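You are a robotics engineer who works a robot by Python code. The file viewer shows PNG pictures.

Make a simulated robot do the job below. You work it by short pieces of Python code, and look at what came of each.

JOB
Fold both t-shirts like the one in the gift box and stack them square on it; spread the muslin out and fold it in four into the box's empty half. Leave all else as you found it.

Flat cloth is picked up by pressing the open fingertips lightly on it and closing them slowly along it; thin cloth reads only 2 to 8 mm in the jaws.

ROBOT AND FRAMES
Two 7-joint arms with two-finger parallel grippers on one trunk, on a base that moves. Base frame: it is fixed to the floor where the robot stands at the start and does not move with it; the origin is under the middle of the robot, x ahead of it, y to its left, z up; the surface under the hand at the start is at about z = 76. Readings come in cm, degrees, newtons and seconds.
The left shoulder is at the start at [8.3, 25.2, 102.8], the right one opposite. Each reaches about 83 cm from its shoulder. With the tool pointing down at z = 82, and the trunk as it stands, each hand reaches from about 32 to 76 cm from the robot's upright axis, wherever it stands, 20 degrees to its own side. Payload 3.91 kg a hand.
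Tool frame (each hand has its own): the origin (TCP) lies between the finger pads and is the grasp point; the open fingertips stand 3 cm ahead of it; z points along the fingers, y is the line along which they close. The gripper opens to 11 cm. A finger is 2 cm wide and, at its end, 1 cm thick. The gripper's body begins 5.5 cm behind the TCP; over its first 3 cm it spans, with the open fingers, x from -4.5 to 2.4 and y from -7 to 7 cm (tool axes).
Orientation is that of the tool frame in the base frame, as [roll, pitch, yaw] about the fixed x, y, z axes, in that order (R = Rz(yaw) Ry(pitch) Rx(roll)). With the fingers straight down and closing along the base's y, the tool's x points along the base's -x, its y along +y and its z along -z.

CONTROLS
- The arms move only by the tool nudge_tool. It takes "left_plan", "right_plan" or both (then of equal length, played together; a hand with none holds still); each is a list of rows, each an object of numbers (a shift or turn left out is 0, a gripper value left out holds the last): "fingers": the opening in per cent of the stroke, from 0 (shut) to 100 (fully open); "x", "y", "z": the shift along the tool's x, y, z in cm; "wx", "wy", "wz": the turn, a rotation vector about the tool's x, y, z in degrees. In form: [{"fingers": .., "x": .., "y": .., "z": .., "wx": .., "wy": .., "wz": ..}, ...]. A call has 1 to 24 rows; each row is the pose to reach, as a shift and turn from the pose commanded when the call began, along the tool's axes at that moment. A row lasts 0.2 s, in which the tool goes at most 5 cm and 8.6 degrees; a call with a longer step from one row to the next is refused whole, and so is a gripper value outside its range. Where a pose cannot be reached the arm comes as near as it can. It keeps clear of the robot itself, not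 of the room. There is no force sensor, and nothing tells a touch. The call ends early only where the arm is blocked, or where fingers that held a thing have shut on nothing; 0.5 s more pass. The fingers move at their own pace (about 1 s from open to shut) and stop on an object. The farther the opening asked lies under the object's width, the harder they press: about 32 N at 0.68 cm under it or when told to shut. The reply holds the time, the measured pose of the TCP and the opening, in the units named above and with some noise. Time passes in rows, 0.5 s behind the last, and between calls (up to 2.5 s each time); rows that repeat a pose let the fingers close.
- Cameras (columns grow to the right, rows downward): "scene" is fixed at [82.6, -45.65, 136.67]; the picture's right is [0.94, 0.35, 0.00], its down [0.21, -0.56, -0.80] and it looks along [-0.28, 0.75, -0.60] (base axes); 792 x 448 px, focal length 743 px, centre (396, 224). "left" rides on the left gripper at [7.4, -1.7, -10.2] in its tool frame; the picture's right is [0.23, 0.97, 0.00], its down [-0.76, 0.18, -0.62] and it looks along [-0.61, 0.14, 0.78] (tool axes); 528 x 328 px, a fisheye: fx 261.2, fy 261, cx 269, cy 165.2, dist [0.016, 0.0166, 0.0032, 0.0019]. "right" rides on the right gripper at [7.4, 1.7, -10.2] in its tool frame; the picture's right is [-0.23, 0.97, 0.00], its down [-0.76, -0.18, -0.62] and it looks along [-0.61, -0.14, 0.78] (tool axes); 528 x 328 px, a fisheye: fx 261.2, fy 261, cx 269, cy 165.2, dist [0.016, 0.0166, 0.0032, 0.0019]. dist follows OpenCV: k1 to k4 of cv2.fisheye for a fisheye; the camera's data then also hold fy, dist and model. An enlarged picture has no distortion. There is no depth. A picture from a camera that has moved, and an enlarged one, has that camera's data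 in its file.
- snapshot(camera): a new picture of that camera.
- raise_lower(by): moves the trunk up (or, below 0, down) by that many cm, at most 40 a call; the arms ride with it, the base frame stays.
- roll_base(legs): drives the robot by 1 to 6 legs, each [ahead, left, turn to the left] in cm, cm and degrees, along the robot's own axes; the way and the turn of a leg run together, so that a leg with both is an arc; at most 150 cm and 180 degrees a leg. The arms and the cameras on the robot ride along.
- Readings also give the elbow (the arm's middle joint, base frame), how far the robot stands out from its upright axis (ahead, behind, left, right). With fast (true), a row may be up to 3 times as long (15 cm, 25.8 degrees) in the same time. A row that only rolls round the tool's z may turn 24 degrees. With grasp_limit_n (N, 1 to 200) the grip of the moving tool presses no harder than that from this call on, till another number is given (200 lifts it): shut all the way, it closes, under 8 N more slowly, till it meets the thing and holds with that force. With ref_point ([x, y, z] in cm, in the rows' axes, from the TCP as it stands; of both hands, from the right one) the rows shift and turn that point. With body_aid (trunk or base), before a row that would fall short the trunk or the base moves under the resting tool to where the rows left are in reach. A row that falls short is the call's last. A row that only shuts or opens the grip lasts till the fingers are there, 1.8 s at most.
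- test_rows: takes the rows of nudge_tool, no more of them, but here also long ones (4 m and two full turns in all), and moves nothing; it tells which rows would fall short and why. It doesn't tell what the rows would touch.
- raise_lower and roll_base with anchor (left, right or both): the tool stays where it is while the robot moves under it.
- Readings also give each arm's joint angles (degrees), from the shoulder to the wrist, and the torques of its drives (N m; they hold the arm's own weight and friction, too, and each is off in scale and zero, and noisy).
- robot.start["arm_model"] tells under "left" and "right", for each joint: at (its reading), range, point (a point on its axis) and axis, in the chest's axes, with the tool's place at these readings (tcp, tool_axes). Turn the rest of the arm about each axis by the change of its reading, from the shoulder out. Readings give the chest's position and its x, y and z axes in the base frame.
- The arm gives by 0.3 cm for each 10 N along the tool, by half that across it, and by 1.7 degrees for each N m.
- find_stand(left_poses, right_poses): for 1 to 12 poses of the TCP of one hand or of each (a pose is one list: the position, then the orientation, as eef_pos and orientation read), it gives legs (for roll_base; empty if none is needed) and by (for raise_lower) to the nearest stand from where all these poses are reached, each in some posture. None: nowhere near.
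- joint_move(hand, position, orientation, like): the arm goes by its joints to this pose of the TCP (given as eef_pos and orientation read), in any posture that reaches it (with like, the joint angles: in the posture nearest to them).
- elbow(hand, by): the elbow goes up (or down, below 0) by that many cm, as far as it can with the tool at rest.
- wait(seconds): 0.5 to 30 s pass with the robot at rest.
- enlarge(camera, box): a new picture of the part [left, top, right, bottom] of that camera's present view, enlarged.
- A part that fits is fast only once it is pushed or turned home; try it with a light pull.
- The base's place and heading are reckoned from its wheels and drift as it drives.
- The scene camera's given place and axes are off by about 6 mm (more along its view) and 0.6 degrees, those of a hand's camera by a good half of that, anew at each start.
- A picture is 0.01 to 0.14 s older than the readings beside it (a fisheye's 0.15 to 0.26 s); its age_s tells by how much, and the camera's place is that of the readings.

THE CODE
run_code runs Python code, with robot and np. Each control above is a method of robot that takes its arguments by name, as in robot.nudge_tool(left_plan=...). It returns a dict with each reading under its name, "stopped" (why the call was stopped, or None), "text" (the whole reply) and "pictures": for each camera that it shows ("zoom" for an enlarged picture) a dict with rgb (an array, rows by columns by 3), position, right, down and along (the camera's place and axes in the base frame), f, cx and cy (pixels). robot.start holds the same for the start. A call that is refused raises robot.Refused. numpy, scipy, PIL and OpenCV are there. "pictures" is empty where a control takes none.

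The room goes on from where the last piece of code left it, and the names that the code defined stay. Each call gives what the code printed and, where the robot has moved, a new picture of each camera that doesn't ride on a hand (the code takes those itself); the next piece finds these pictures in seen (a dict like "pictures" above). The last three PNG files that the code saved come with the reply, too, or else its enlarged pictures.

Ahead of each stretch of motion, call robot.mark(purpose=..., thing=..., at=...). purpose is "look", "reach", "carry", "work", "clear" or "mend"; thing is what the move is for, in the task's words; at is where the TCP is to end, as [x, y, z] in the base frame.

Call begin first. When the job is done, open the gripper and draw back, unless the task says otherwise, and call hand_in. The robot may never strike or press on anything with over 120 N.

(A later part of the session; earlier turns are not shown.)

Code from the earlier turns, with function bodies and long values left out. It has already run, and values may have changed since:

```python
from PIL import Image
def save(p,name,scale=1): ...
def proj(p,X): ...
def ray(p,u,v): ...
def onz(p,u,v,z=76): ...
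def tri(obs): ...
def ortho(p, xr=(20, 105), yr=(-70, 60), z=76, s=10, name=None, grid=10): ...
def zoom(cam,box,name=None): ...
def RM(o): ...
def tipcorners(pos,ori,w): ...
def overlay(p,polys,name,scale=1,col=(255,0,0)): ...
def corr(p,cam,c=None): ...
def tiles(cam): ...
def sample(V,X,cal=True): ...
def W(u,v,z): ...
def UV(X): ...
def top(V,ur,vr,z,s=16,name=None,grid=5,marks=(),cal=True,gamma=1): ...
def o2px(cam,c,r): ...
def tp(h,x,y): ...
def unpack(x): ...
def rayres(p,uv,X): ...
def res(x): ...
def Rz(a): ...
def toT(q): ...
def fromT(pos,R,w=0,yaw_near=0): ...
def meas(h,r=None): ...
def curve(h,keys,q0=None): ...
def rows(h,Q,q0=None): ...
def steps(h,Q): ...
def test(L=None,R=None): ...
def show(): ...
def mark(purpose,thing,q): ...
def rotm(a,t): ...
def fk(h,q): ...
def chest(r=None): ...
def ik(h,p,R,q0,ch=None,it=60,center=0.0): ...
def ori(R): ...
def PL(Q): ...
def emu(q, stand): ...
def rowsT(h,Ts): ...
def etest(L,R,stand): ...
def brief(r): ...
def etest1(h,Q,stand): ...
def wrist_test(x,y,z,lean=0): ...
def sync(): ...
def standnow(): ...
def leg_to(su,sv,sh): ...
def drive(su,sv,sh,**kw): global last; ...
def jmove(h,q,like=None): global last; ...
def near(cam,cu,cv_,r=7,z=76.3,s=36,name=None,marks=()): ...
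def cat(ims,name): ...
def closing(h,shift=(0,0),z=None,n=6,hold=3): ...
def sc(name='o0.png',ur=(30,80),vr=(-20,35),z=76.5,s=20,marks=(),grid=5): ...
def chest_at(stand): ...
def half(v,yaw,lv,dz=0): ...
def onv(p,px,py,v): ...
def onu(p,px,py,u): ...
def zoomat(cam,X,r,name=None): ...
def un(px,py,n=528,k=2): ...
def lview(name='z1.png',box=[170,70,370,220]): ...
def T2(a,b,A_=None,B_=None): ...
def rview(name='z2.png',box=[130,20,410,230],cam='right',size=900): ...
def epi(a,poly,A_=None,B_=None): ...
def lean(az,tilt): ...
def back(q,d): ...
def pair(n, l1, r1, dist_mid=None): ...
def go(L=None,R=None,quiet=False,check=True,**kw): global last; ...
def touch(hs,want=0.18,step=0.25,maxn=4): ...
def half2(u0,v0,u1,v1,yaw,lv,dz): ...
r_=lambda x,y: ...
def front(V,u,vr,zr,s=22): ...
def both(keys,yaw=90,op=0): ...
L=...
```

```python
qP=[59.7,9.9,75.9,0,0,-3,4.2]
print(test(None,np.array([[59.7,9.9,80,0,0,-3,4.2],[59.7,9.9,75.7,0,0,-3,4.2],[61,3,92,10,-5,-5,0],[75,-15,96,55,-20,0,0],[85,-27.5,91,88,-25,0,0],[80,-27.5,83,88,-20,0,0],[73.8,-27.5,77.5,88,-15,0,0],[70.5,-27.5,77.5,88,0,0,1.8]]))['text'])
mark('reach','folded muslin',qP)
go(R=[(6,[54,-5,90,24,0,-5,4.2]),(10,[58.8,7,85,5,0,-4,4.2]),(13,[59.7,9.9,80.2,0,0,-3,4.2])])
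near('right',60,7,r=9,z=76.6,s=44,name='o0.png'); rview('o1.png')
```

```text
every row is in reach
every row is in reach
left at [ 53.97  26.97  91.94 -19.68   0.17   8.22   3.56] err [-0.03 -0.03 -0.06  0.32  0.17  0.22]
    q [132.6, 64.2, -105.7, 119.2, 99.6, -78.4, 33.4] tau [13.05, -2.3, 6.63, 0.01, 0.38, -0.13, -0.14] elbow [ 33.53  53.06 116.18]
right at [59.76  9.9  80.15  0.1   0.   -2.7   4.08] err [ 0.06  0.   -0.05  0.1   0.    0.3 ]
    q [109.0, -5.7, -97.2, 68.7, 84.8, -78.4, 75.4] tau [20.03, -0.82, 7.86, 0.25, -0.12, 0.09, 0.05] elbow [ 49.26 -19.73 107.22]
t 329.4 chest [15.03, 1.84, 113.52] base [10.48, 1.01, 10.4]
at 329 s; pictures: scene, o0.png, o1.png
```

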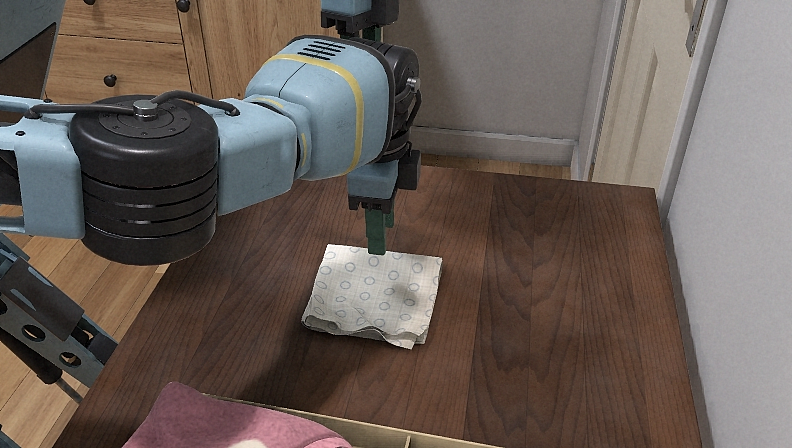

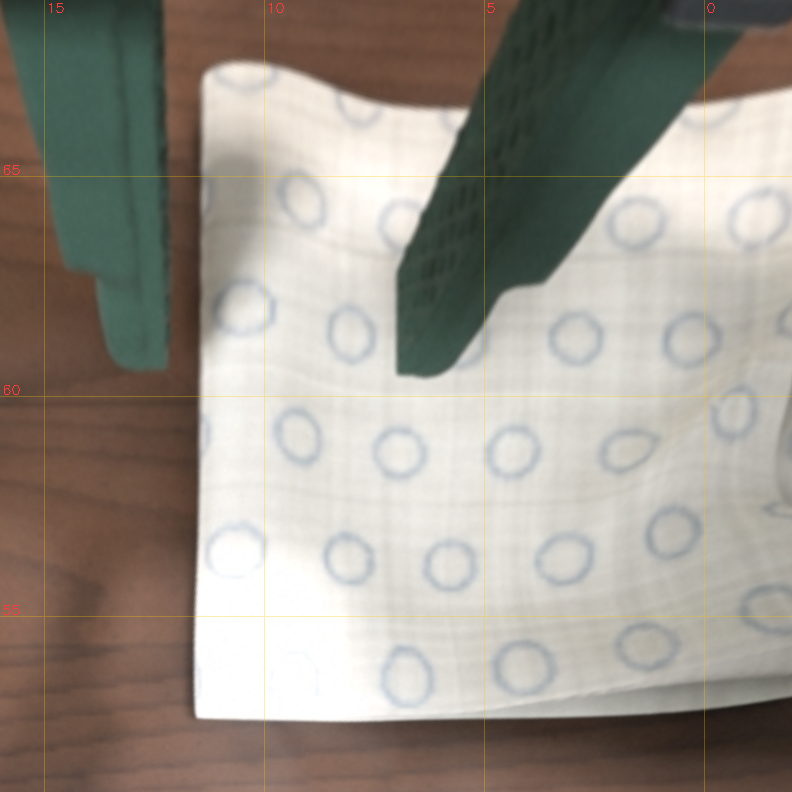

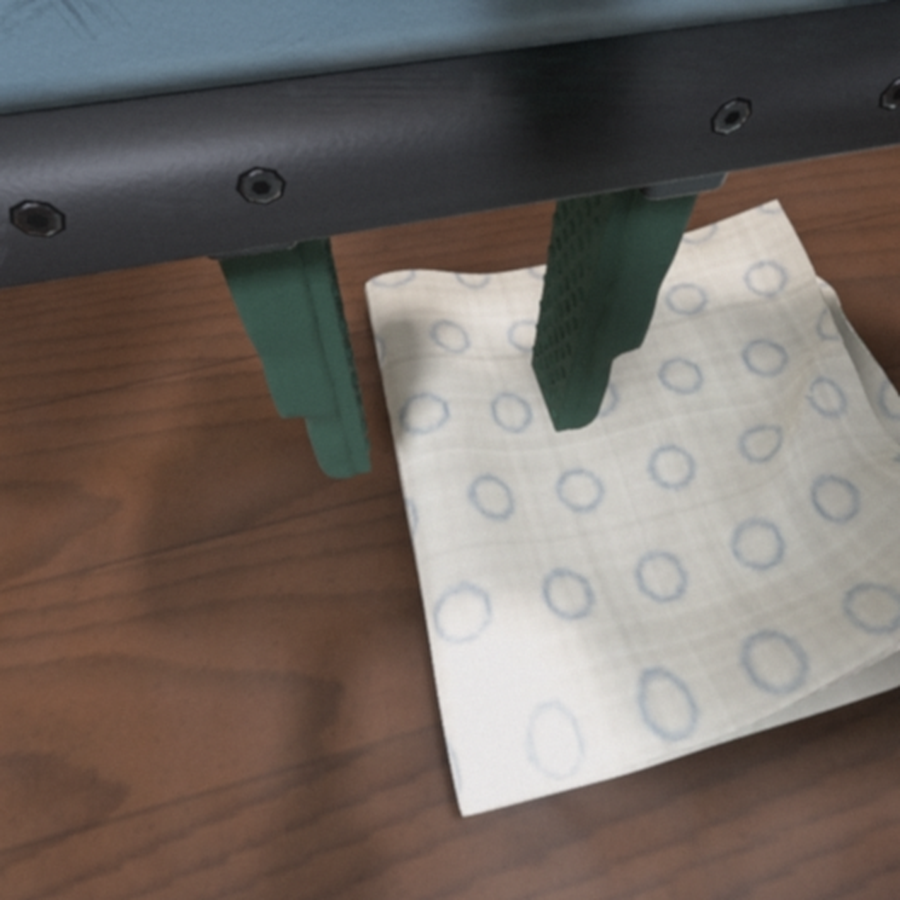

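```python
go(R=[(4,[59.6,10.0,76.05,0,0,0,4.2])],quiet=True)
touch(['right'])
go(R=closing('right',shift=(0,-1.5)))
zoomat('scene',(60,6,77),8,'o0.png'); rview('o1.png'); z=zoomat('left',(60,8,77),9); Image.fromarray(z['rgb'][::-1,::-1]).resize((900,900),Image.LANCZOS).save('o2.png')
```

```text
{'right': (np.float64(75.82), np.float64(0.27))}
left at [ 53.98  27.01  91.96 -19.68   0.17   8.22   3.56] err [-0.02  0.01 -0.04  0.32  0.17  0.22]
    q [132.6, 64.2, -105.7, 119.1, 99.6, -78.4, 33.3] tau [12.74, -2.77, 7.28, -0.26, 0.33, -0.2, -0.11] elbow [ 33.53  53.06 116.18]
right at [59.63  8.68 75.99  0.   -0.2  -0.5   0.81] err [ 0.03  0.18  0.44  0.   -0.2  -0.5 ]
    q [106.0, -6.2, -100.9, 66.5, 82.9, -76.2, 74.8] tau [15.71, 0.22, 4.38, -0.54, -0.13, -0.65, 0.05] elbow [ 48.88 -19.56 105.39]
t 333.4 chest [14.99, 1.83, 113.53] base [10.48, 1.01, 10.4]
at 333 s; pictures: scene, o0.png, o1.png, o2.png
```

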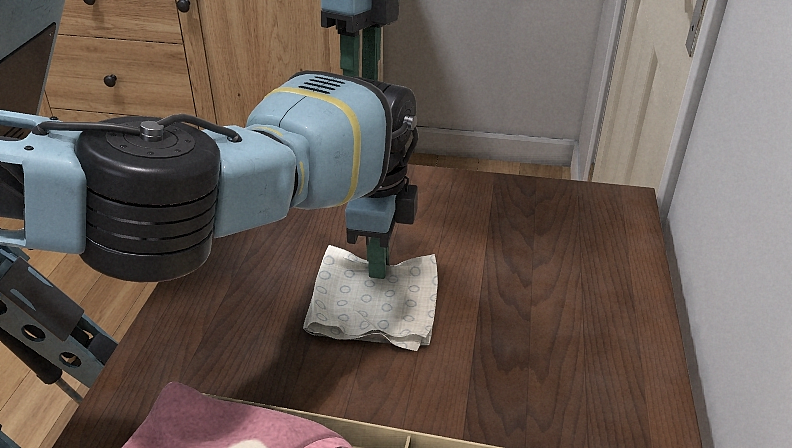

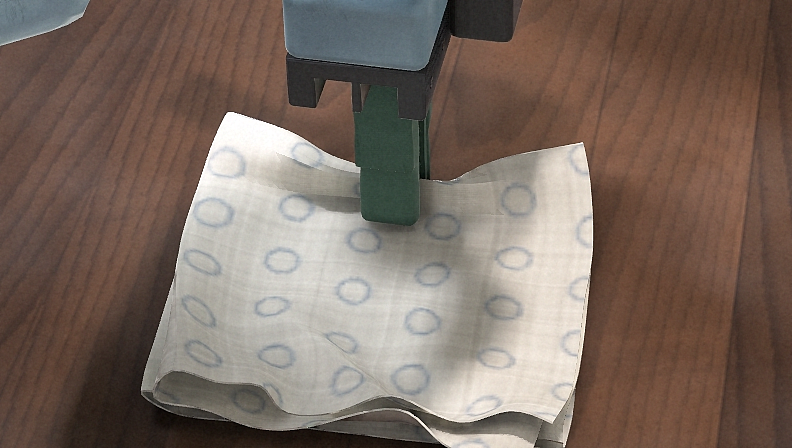

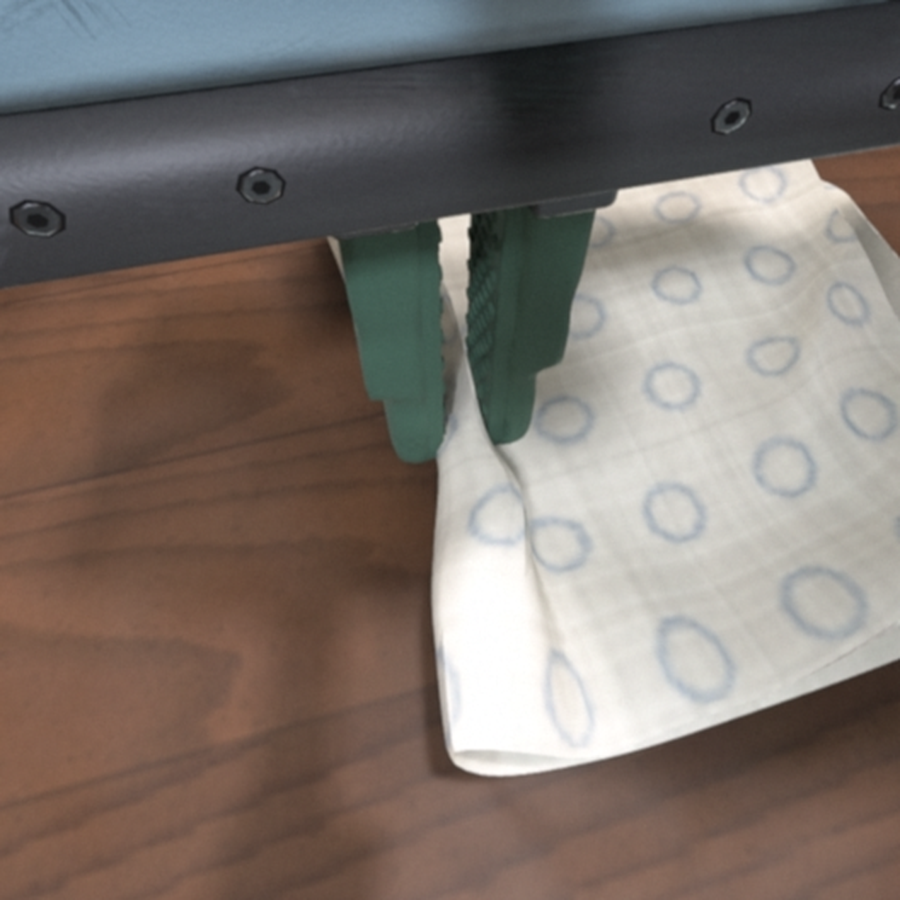

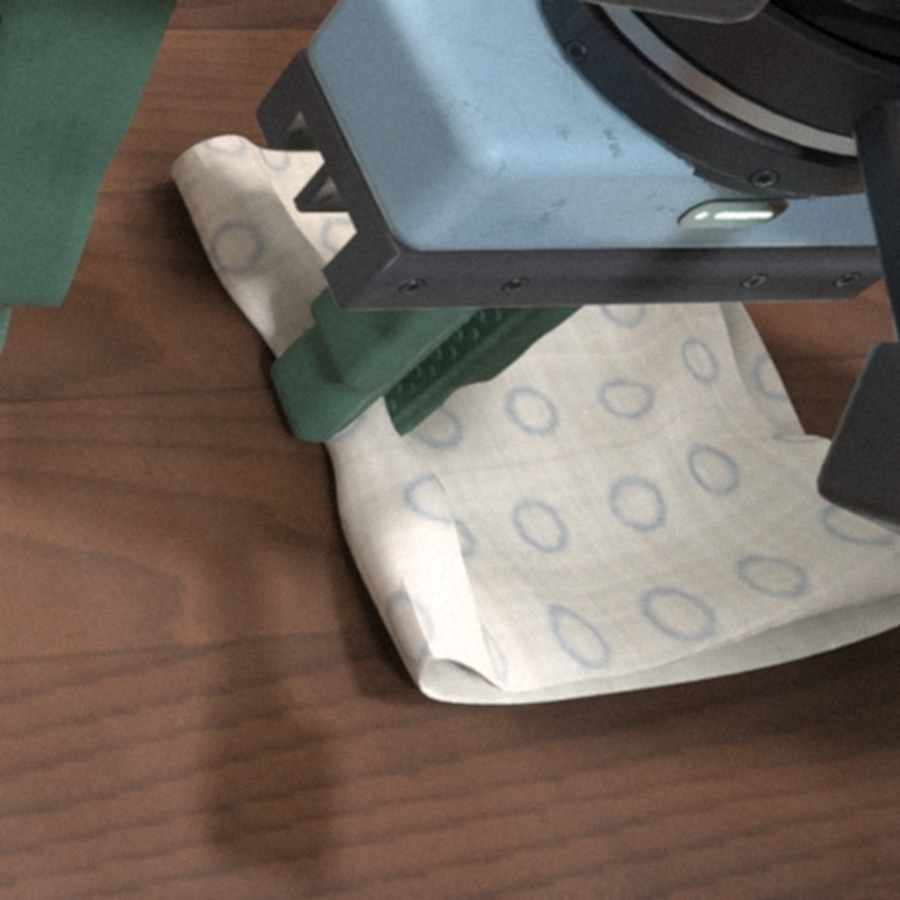

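```python
mark('carry','folded muslin',[73.8,-27.5,77.6,88,-15,0,0])
go(R=[(3,[59.8,7,81.5,0,0,0,0]),(7,[62.5,2.5,91,12,-5,0,0]),(13,[74,-12,95.5,50,-17,0,0]),(18,[82.5,-24.5,95,80,-24,0,0]),(21,[84,-27.5,93.5,88,-25,0,0])])
p=robot.snapshot(camera='right')['pictures']['right']; Image.fromarray(p['rgb'][::-1,::-1]).resize((1320,820),Image.LANCZOS).save('o0.png')
Vr=tiles('right'); top(Vr,(60,95),(-42,-10),80.2,s=24,name='o1.png')
z=zoomat('left',(83,-27,85),13); Image.fromarray(z['rgb'][::-1,::-1]).resize((900,900),Image.LANCZOS).save('o2.png')
```

```text
left at [ 54.03  26.99  91.98 -19.68   0.17   8.22   3.56] err [ 0.03 -0.01 -0.02  0.32  0.17  0.22]
    q [132.8, 64.2, -105.6, 119.1, 99.7, -78.5, 33.3] tau [13.3, -2.0, 7.21, -0.57, 0.28, -0.2, -0.11] elbow [ 33.53  53.07 116.11]
right at [ 83.99 -27.48  93.46  88.2  -25.11  -0.14   0.27] err [-0.01  0.02 -0.04  0.2  -0.11 -0.14]
    q [121.3, 31.6, -95.3, 63.0, 80.5, -67.1, -53.9] tau [22.59, 0.02, 7.72, -1.1, -0.37, 0.2, 0.1] elbow [ 46.85 -40.94 114.11]
t 338.2 chest [15.05, 1.84, 113.43] base [10.48, 1.01, 10.4]
at 339 s; pictures: scene, o0.png, o1.png, o2.png
```

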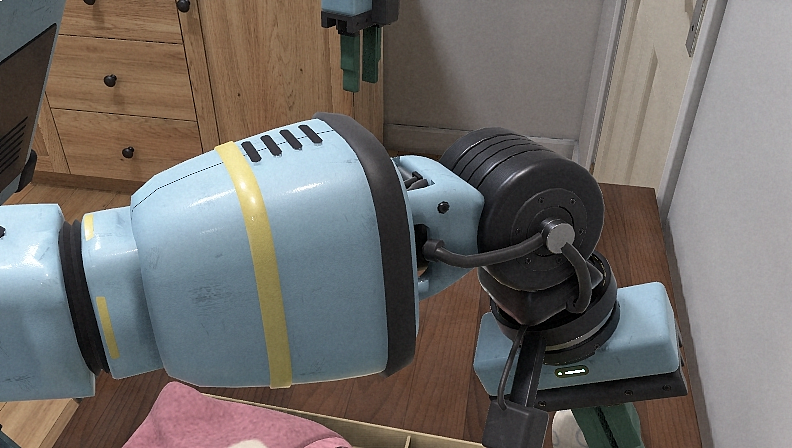

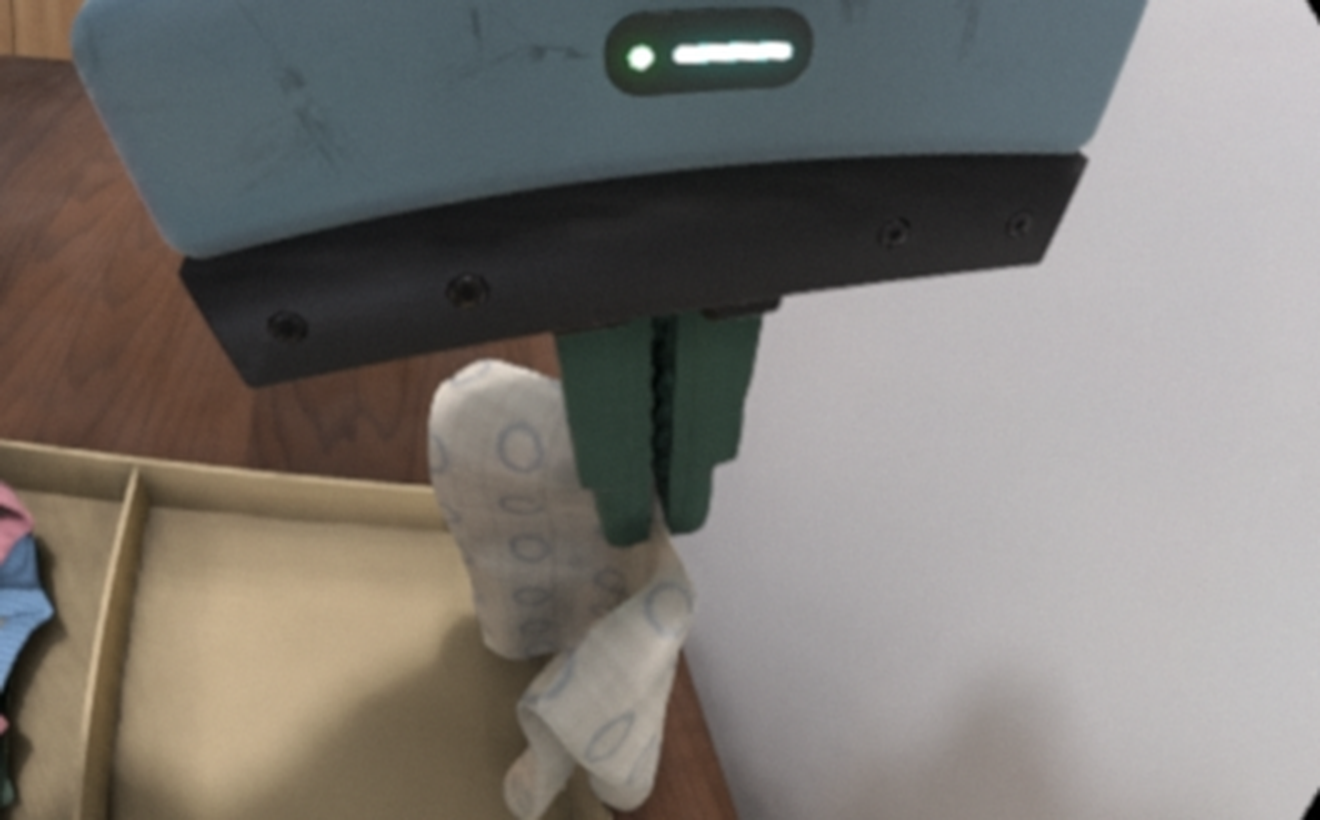

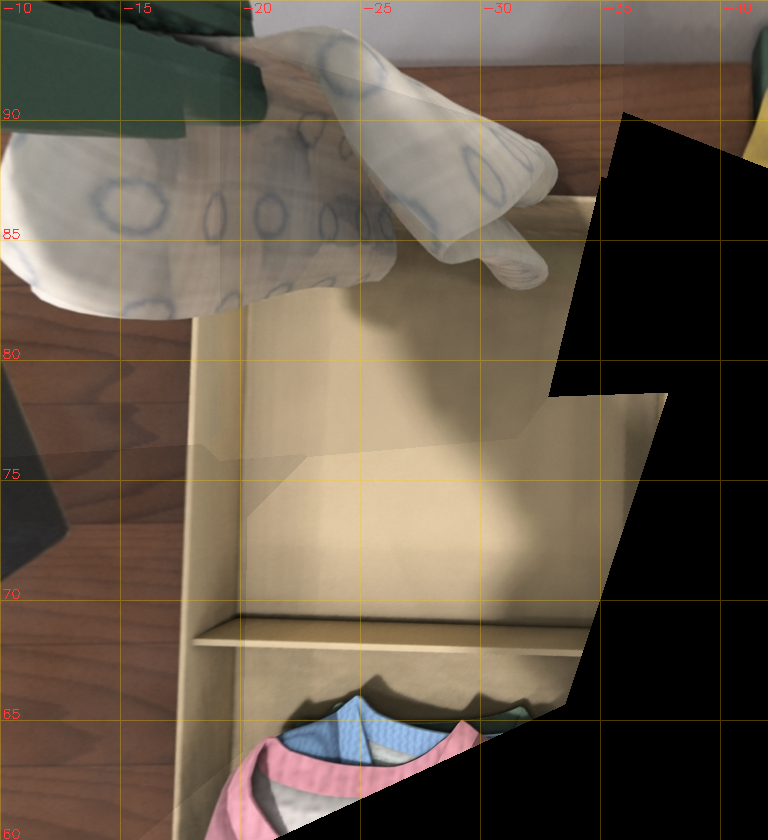

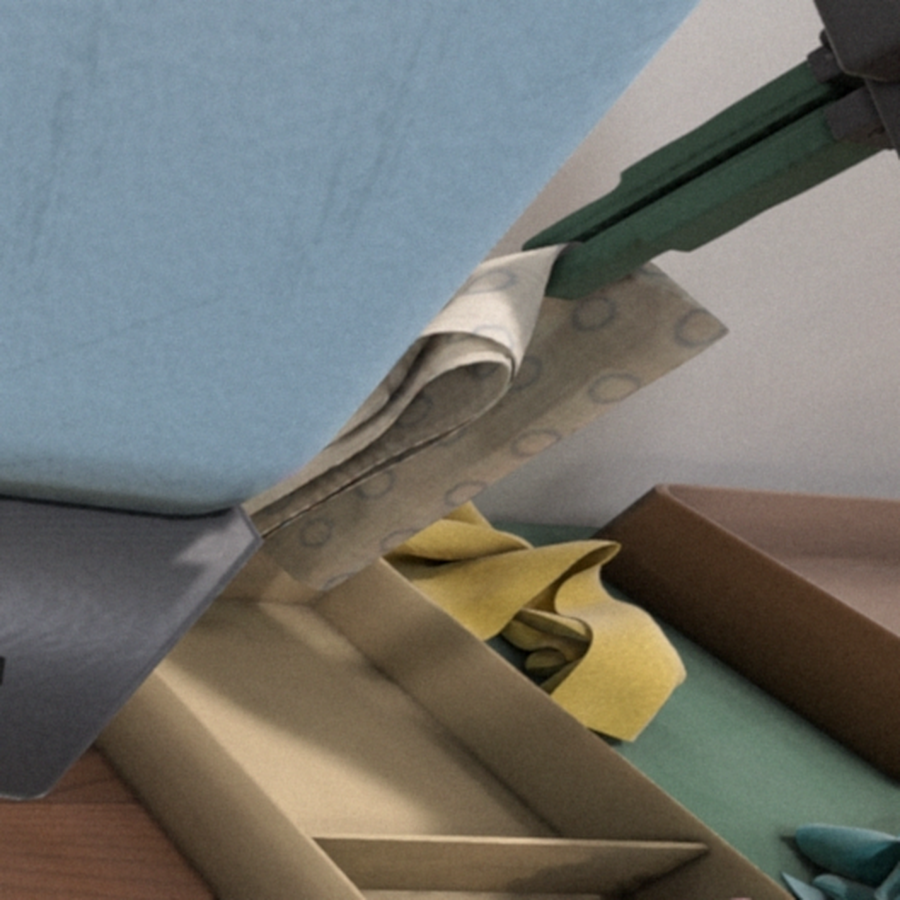

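```python
zl=z; f=528/900
for nm,(x,y),zz in [('far-right rim',(385,558),80.2),('far-right floor',(312,603),76.4),('divider L',(317,838),79.6),('divider R',(705,848),79.6),('right rim',(730,852),80.2),('left rim',(365,895),80.2),('left rim2',(155,665),80.2)]:
    print(nm,UV(onz(zl,527-x*f,527-y*f,zz)).round(1))
zr=zoom('right',[220,0,380,200]); print(zr['rgb'].shape); Image.fromarray(zr['rgb'][::-1,::-1]).resize((1056,1056),Image.LANCZOS).save('o0.png'); zr=corr(zr,'right')
zl2=zoomat('left',(84,-27,87),9); Image.fromarray(zl2['rgb'][::-1,::-1]).resize((1056,1056),Image.LANCZOS).save('o1.png')
print(UV(zr['position']),UV(zl['position']))
```

```text
far-right rim [ 87.  -38.8  80.2]
far-right floor [ 88.2 -39.4  76.4]
divider L [ 68.2 -18.3  79.6]
divider R [ 67.9 -38.   79.6]
right rim [ 67.2 -37.5  80.2]
left rim [ 65.  -16.9  80.2]
left rim2 [ 77.5 -17.2  80.2]
(528, 528, 3)
[ 76.55 -35.14 104.92] [ 46.37  29.88 105.02]
at 339 s; pictures: o0.png, o1.png
```

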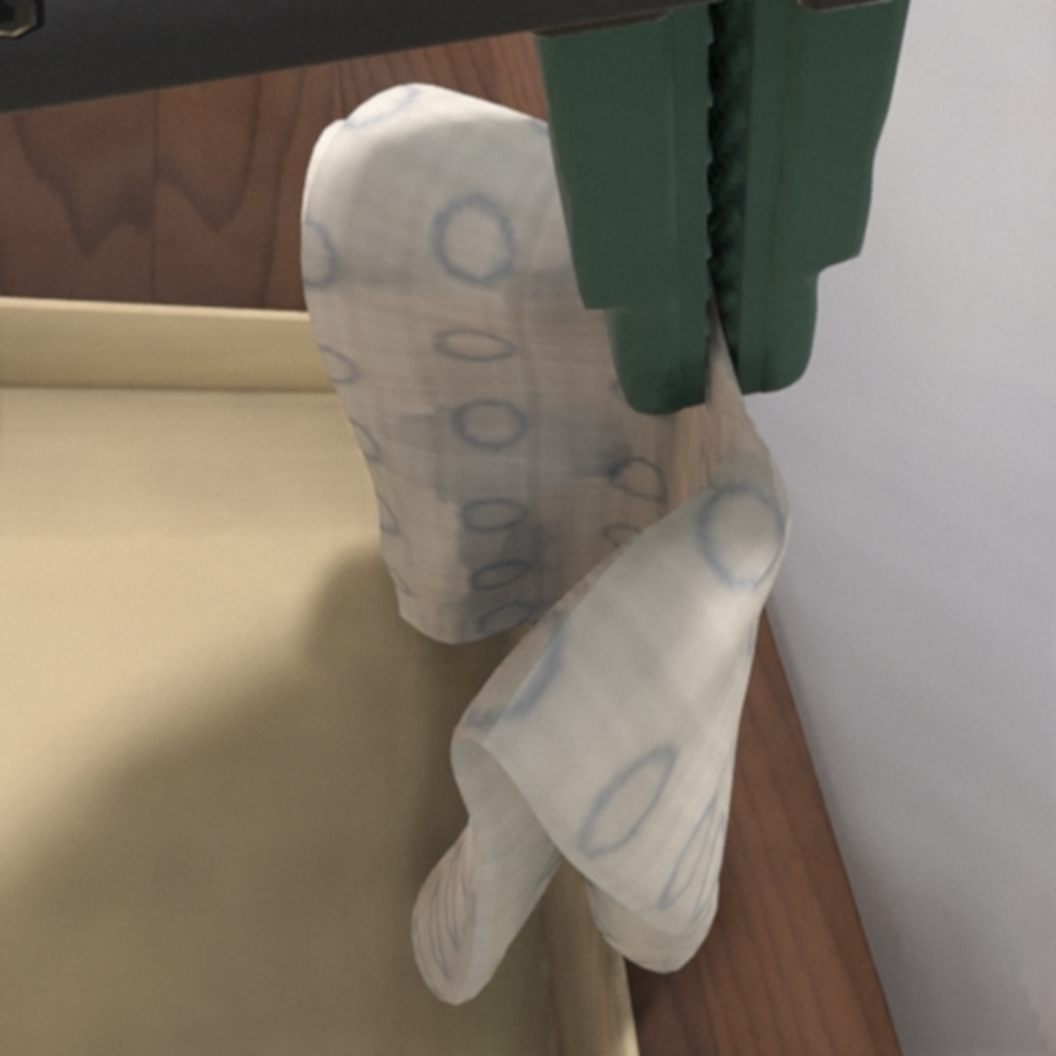

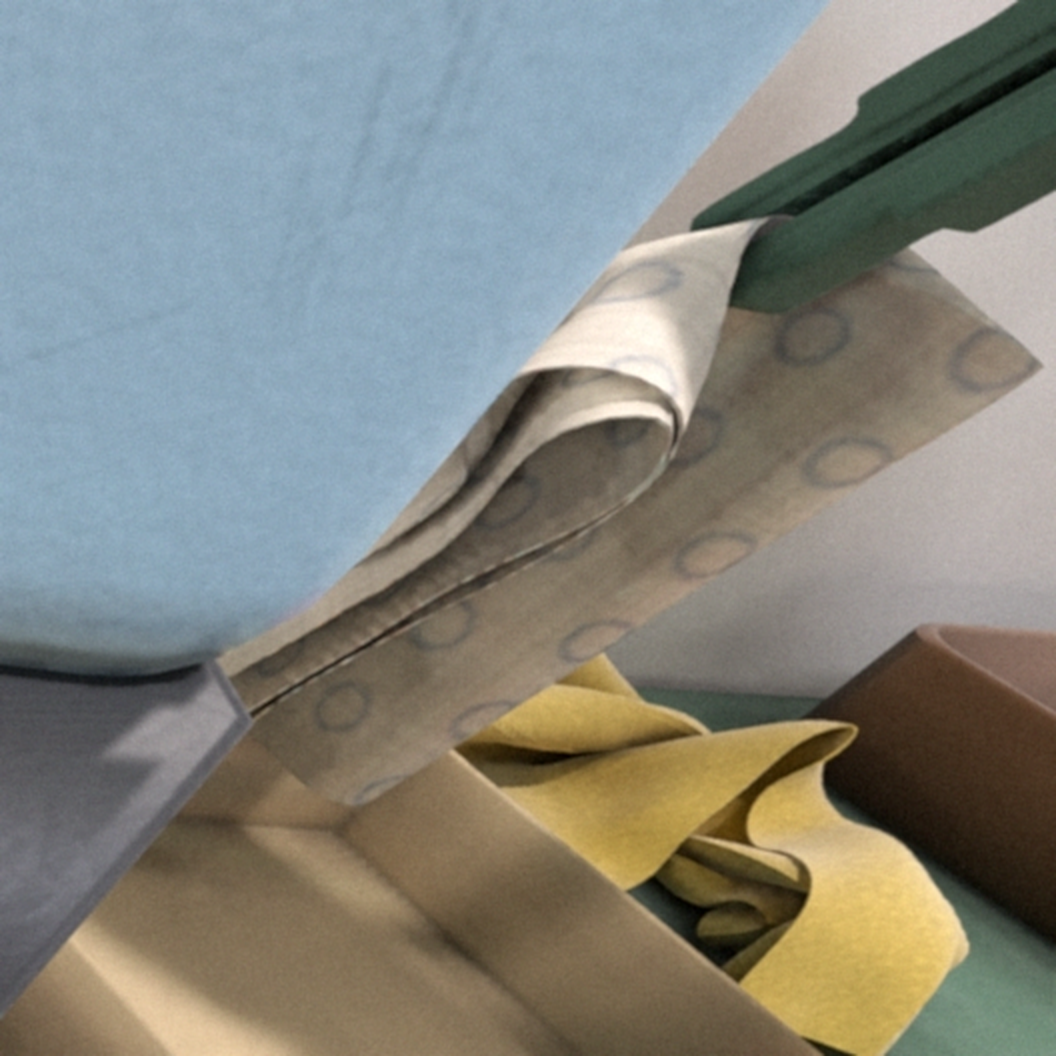

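```python
A=zl2; B=zr
print('bottom right near',T2(un(352,803),un(455,1000)))
print('top right',T2(un(1040,365),un(470,738)))
print('top left',T2(un(680,420),un(330,125)))
for zz in (80,81,82):
    print(zz,[UV(onz(zr,*un(x,y),zz)).round(1) for x,y in [(400,610),(460,642),(455,1000),(665,970),(718,890),(625,955),(635,1050)]])
```

```text
bottom right near (array([ 83.99, -32.61,  79.86]), array([0.31, 0.31]))
top right (array([ 80.39, -32.04,  94.18]), array([0.41, 0.41]))
top left (array([ 79.84, -23.15,  92.57]), array([0.23, 0.23]))
80 [array([ 83.4, -25.6,  80. ]), array([ 84.6, -26.5,  80. ]), array([ 83.7, -32.8,  80. ]), array([ 87.8, -33.2,  80. ]), array([ 89.3, -32.1,  80. ]), array([ 87. , -32.8,  80. ]), array([ 86.9, -34.2,  80. ])]
81 [array([ 83.1, -26. ,  81. ]), array([ 84.3, -26.8,  81. ]), array([ 83.4, -32.9,  81. ]), array([ 87.3, -33.3,  81. ]), array([ 88.8, -32.2,  81. ]), array([ 86.6, -32.9,  81. ]), array([ 86.5, -34.3,  81. ])]
82 [array([ 82.8, -26.4,  82. ]), array([ 84. , -27.1,  82. ]), array([ 83.1, -33. ,  82. ]), array([ 86.9, -33.3,  82. ]), array([ 88.3, -32.3,  82. ]), array([ 86.2, -33. ,  82. ]), array([ 86.1, -34.3,  82. ])]
at 339 s; pictures: none, as the robot has not moved
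```

```python
qE=[77.4,-24.3,77.6,178,-4,27,0]
K=[(4,[82,-28,95,108,-20,0,0]),(10,[78.3,-31,94.5,157,-8,0,0]),(14,[77.4,-33.5,93,178,-4,0,0])]
Q=curve('right',K); print(steps('right',Q))
test(None,np.vstack([Q[1::2],[[77.4,-35,90,178,-4,0,0],[77.4,-28,86,178,-4,15,0],qE,[77.4,-20.5,77.4,178,-4,5,1.7]]]))
mark('carry','folded muslin',qE)
go(R=K)
p=robot.snapshot(camera='right')['pictures']['right']; Image.fromarray(p['rgb'][::-1,::-1]).resize((1320,820),Image.LANCZOS).save('o0.png')
zl2=zoomat('left',(77.4,-33,86),11); Image.fromarray(zl2['rgb'][::-1,::-1]).resize((1056,1056),Image.LANCZOS).save('o1.png')
zr=zoom('right',[170,0,370,200]); Image.fromarray(zr['rgb'][::-1,::-1]).resize((1056,1056),Image.LANCZOS).save('o2.png'); zr=corr(zr,'right')
```

```text
(np.float64(0.9892300112024457), np.float64(9.329489167940576))
every row is in reach
Traceback (most recent call last):
  File "code131", line 6, in <module>
    go(R=K)
    ~~^^^^^
  File "code65", line 11, in go
    assert s[0]<=15 and s[1]<=25 and kw.get('fast'),(h,s)
           ^^^^^^^^^^^^^^^^^^^^^^^^^^^^^^^^^^^^^^^^
AssertionError: ('right', (np.float64(0.9892300112024457), np.float64(9.329489167940576)))
at 339 s; pictures: scene
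```

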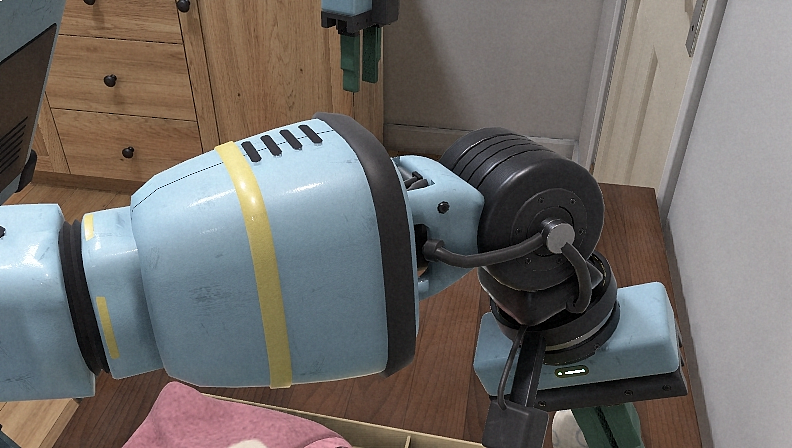

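```python
K=[(4,[82,-28,95,106,-20,0,0]),(11,[78.3,-31,94.5,156,-8,0,0]),(16,[77.4,-33.5,93,178,-4,0,0])]
go(R=K)
p=robot.snapshot(camera='right')['pictures']['right']; Image.fromarray(p['rgb'][::-1,::-1]).resize((1320,820),Image.LANCZOS).save('o0.png')
zl2=zoomat('left',(77.4,-33,86),11); Image.fromarray(zl2['rgb'][::-1,::-1]).resize((1056,1056),Image.LANCZOS).save('o1.png')
zr=zoom('right',[170,0,370,200]); Image.fromarray(zr['rgb'][::-1,::-1]).resize((1056,1056),Image.LANCZOS).save('o2.png'); zr=corr(zr,'right')
```

```text
left at [ 54.03  27.    91.98 -19.68   0.17   8.22   3.56] err [ 0.03  0.   -0.02  0.32  0.17  0.22]
    q [132.7, 64.2, -105.7, 119.1, 99.7, -78.5, 33.3] tau [12.83, -2.46, 6.78, -0.02, 0.29, -0.18, -0.1] elbow [ 33.52  53.05 116.2 ]
right at [ 77.39 -33.48  93.01 177.9   -4.     0.05   0.27] err [-0.01  0.02  0.01 -0.1  -0.    0.05]
    q [122.2, 33.8, -94.7, 55.6, 92.8, -86.6, -156.1] tau [21.51, -0.07, 6.67, -1.36, -0.17, 0.11, 0.1] elbow [ 46.23 -42.03 114.6 ]
t 342.1 chest [15.03, 1.84, 113.48] base [10.48, 1.01, 10.4]
at 342 s; pictures: scene, o0.png, o1.png, o2.png
```

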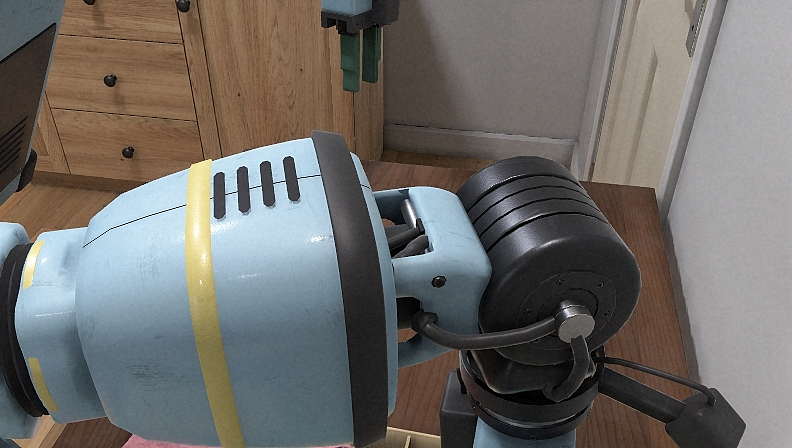

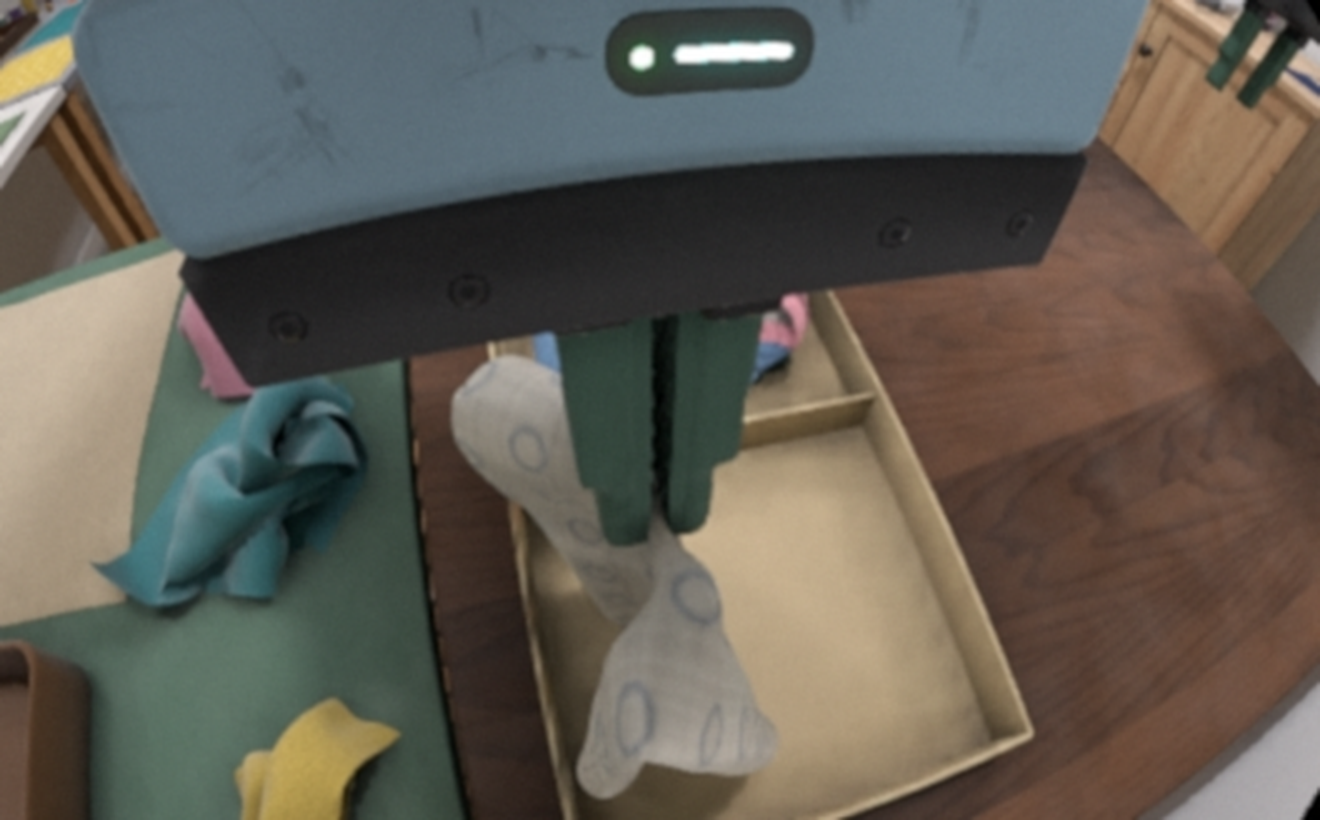

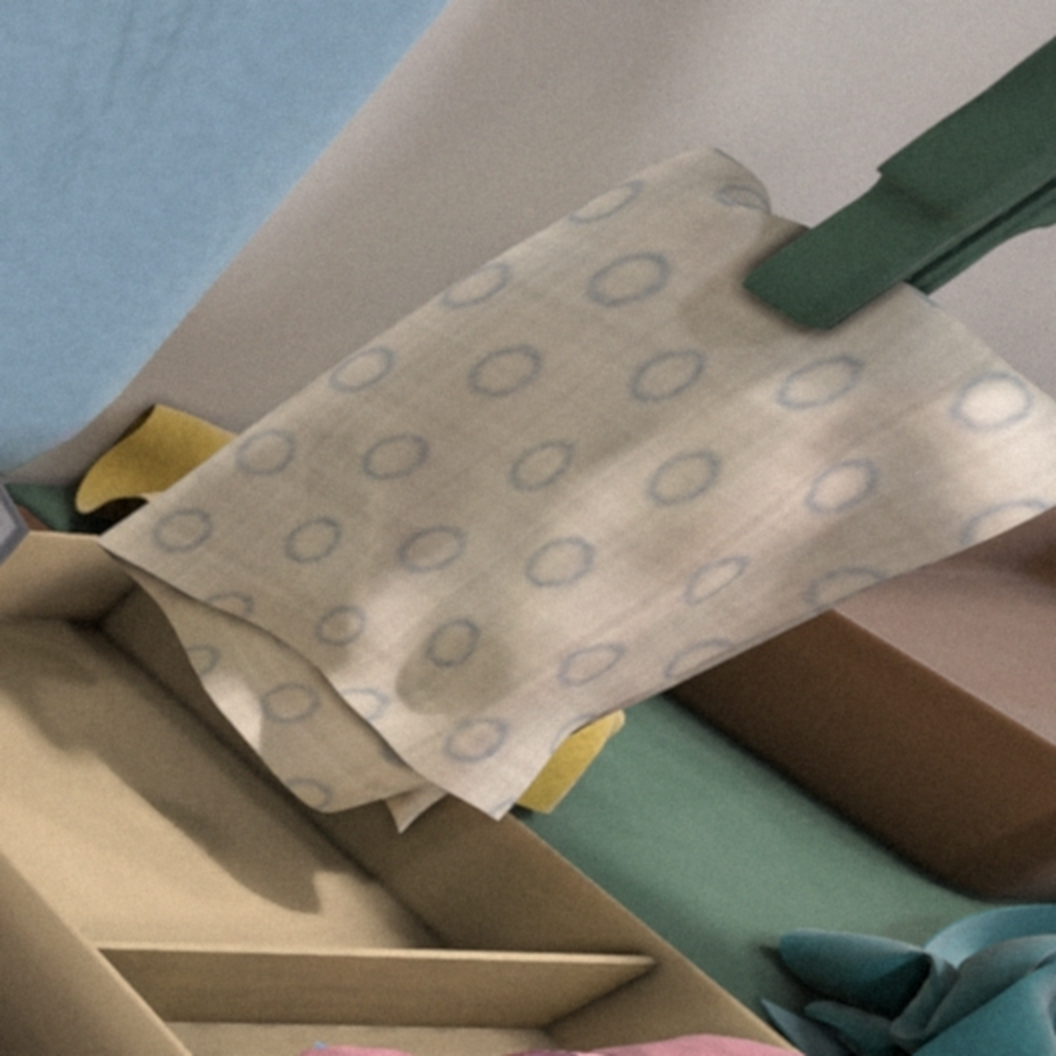

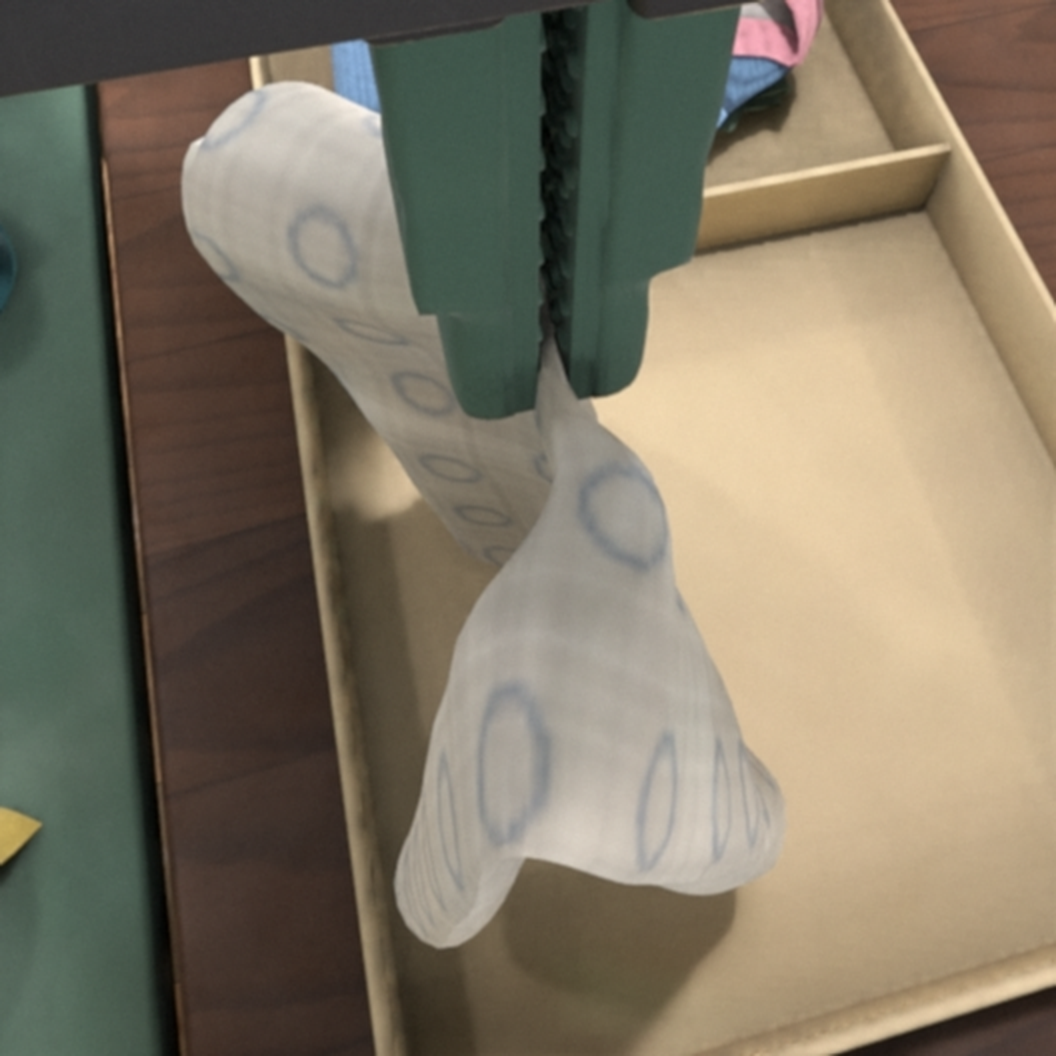

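```python
A=zl2; B=zr
for nm,a,b in [('+v pair far',(102,540),(730,888)),('+v pair far2',(102,540),(780,830)),('-v pair near',(402,832),(470,555)),('-v pair far',(150,592),(445,945)),('top far',(712,150),(510,760))]:
    print(nm,T2(un(*a),un(*b)))
for nm,x,y,zz in [('divL',948,148,79.6),('floor near-left',925,210,76.4),('rim R',290,340,80.2),('rim R2',380,1040,80.2),('rim far',1050,965,80.2),('rim far2',750,1050,80.2),('rim L',1050,290,80.2)]:
    print(nm,UV(onz(zr,*un(x,y),zz)).round(1))
for vv in (-30,-32): print([onv(zl2,*un(x,y),vv).round(1) for x,y in [(102,540),(498,820),(330,810),(402,832)]])
Vr=tiles('right'); top(Vr,(62,92),(-42,-12),80.2,s=26,name='o0.png')
```

```text
+v pair far (array([ 84.5 , -31.01,  81.69]), array([0.57, 0.57]))
+v pair far2 (array([ 83.82, -29.85,  82.12]), array([0.51, 0.51]))
-v pair near (array([ 74.75, -35.03,  78.77]), array([1.19, 1.19]))
-v pair far (array([ 84.38, -36.19,  79.64]), array([1.12, 1.12]))
top far (array([ 83.09, -34.92,  95.58]), array([0.54, 0.54]))
divL [ 68.1 -17.9  79.6]
floor near-left [ 68.3 -17.8  76.4]
rim R [ 69.7 -37.8  80.2]
rim R2 [ 84.6 -38.3  80.2]
rim far [ 86.8 -25.5  80.2]
rim far2 [ 86.5 -31.6  80.2]
rim L [ 73.5 -17.9  80.2]
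[array([ 84.5, -30. ,  82. ]), array([ 70.3, -30. ,  82.9]), array([ 73.1, -30. ,  80.5]), array([ 71.4, -30. ,  81.3])]
[array([ 85.8, -32. ,  81.2]), array([ 71.1, -32. ,  82.1]), array([ 73.9, -32. ,  79.7]), array([ 72.2, -32. ,  80.5])]
at 342 s; pictures: o0.png
```

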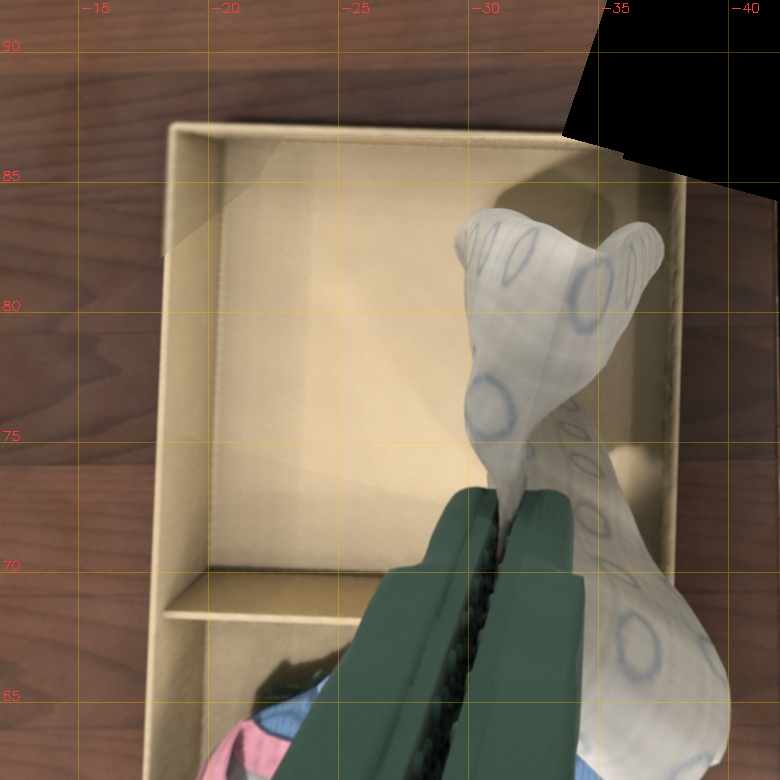

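```python
top(Vr,(58,92),(-58,-30),76.6,s=26,name='o0.png')
z=zoom('right',[300,0,470,220]); Image.fromarray(z['rgb'][::-1,::-1]).resize((900,900),Image.LANCZOS).save('o1.png')
for nm,x,y in [('yellow tip',398,735),('yellow top',335,700),('teal',365,455),('teal2',272,600)]:
    print(nm,[UV(onz(corr(p,'right'),527-x/2.5,327-y/2.5,zz)).round(1) for zz in (76.6,79)])
```

```text
yellow tip [array([ 78.8, -45.5,  76.6]), array([ 79.2, -44.7,  79. ])]
yellow top [array([ 76.6, -48.5,  76.6]), array([ 77.2, -47.5,  79. ])]
teal [array([ 63.1, -45.9,  76.6]), array([ 64.7, -45.1,  79. ])]
teal2 [array([ 70.8, -51.7,  76.6]), array([ 71.9, -50.5,  79. ])]
at 342 s; pictures: o0.png, o1.png
```

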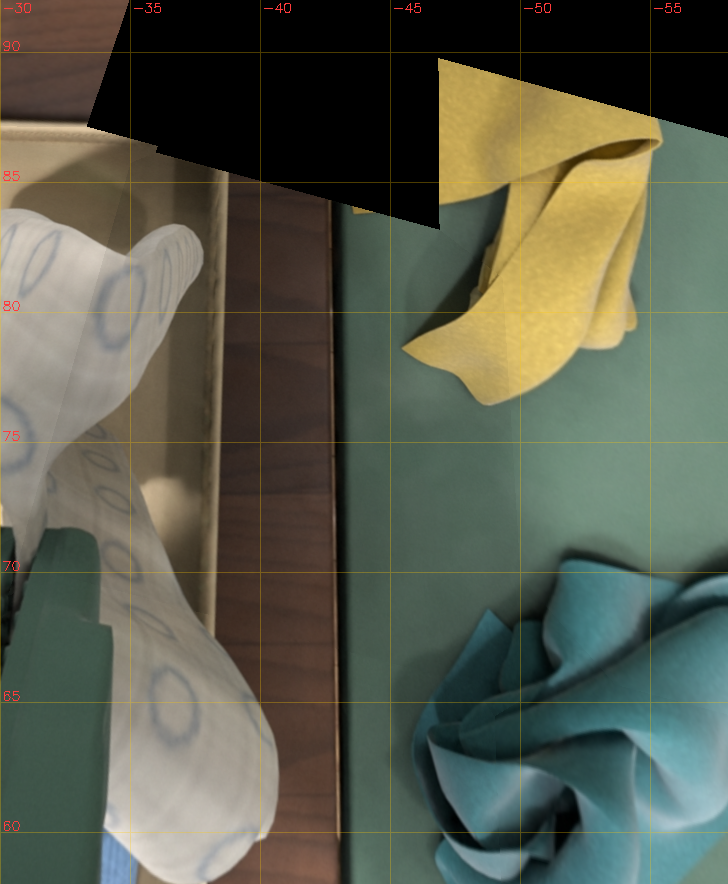

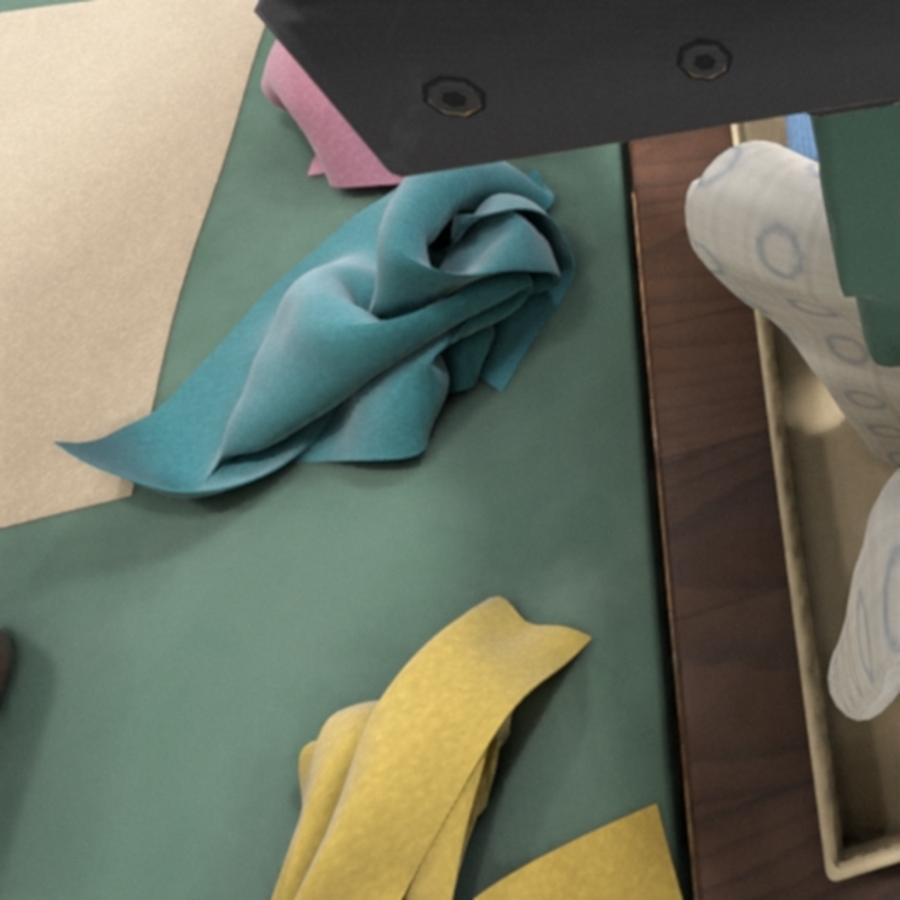

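```python
go(R=[(4,[77.2,-39,94.6,178,-4,3,0]),(7,[77.1,-42.6,93.3,178,-4,6,0]),(9,[77.1,-42.6,91,178,-4,8,0])])
zl2=zoomat('left',(77.4,-41,84),11); Image.fromarray(zl2['rgb'][::-1,::-1]).resize((1056,1056),Image.LANCZOS).save('o1.png')
zr=zoom('right',[150,0,370,200]); Image.fromarray(zr['rgb'][::-1,::-1]).resize((1056,1056),Image.LANCZOS).save('o2.png'); zr=corr(zr,'right')
```

```text
left at [ 54.04  27.    91.98 -19.68   0.17   8.22   3.56] err [ 0.04 -0.   -0.02  0.32  0.17  0.22]
    q [132.7, 64.2, -105.6, 119.1, 99.7, -78.5, 33.3] tau [13.0, -2.08, 6.87, -0.45, 0.24, -0.1, -0.08] elbow [ 33.52  53.05 116.2 ]
right at [ 77.12 -42.56  90.93 178.09  -4.15   8.13   0.27] err [ 0.02  0.04 -0.07  0.09 -0.15  0.13]
    q [121.6, 37.9, -98.5, 52.4, 87.2, -85.0, -163.3] tau [21.93, -1.03, 6.5, -1.54, -0.25, 0.05, 0.06] elbow [ 45.04 -44.15 114.  ]
t 344.6 chest [15.04, 1.84, 113.45] base [10.48, 1.01, 10.4]
at 345 s; pictures: scene, o1.png, o2.png
```

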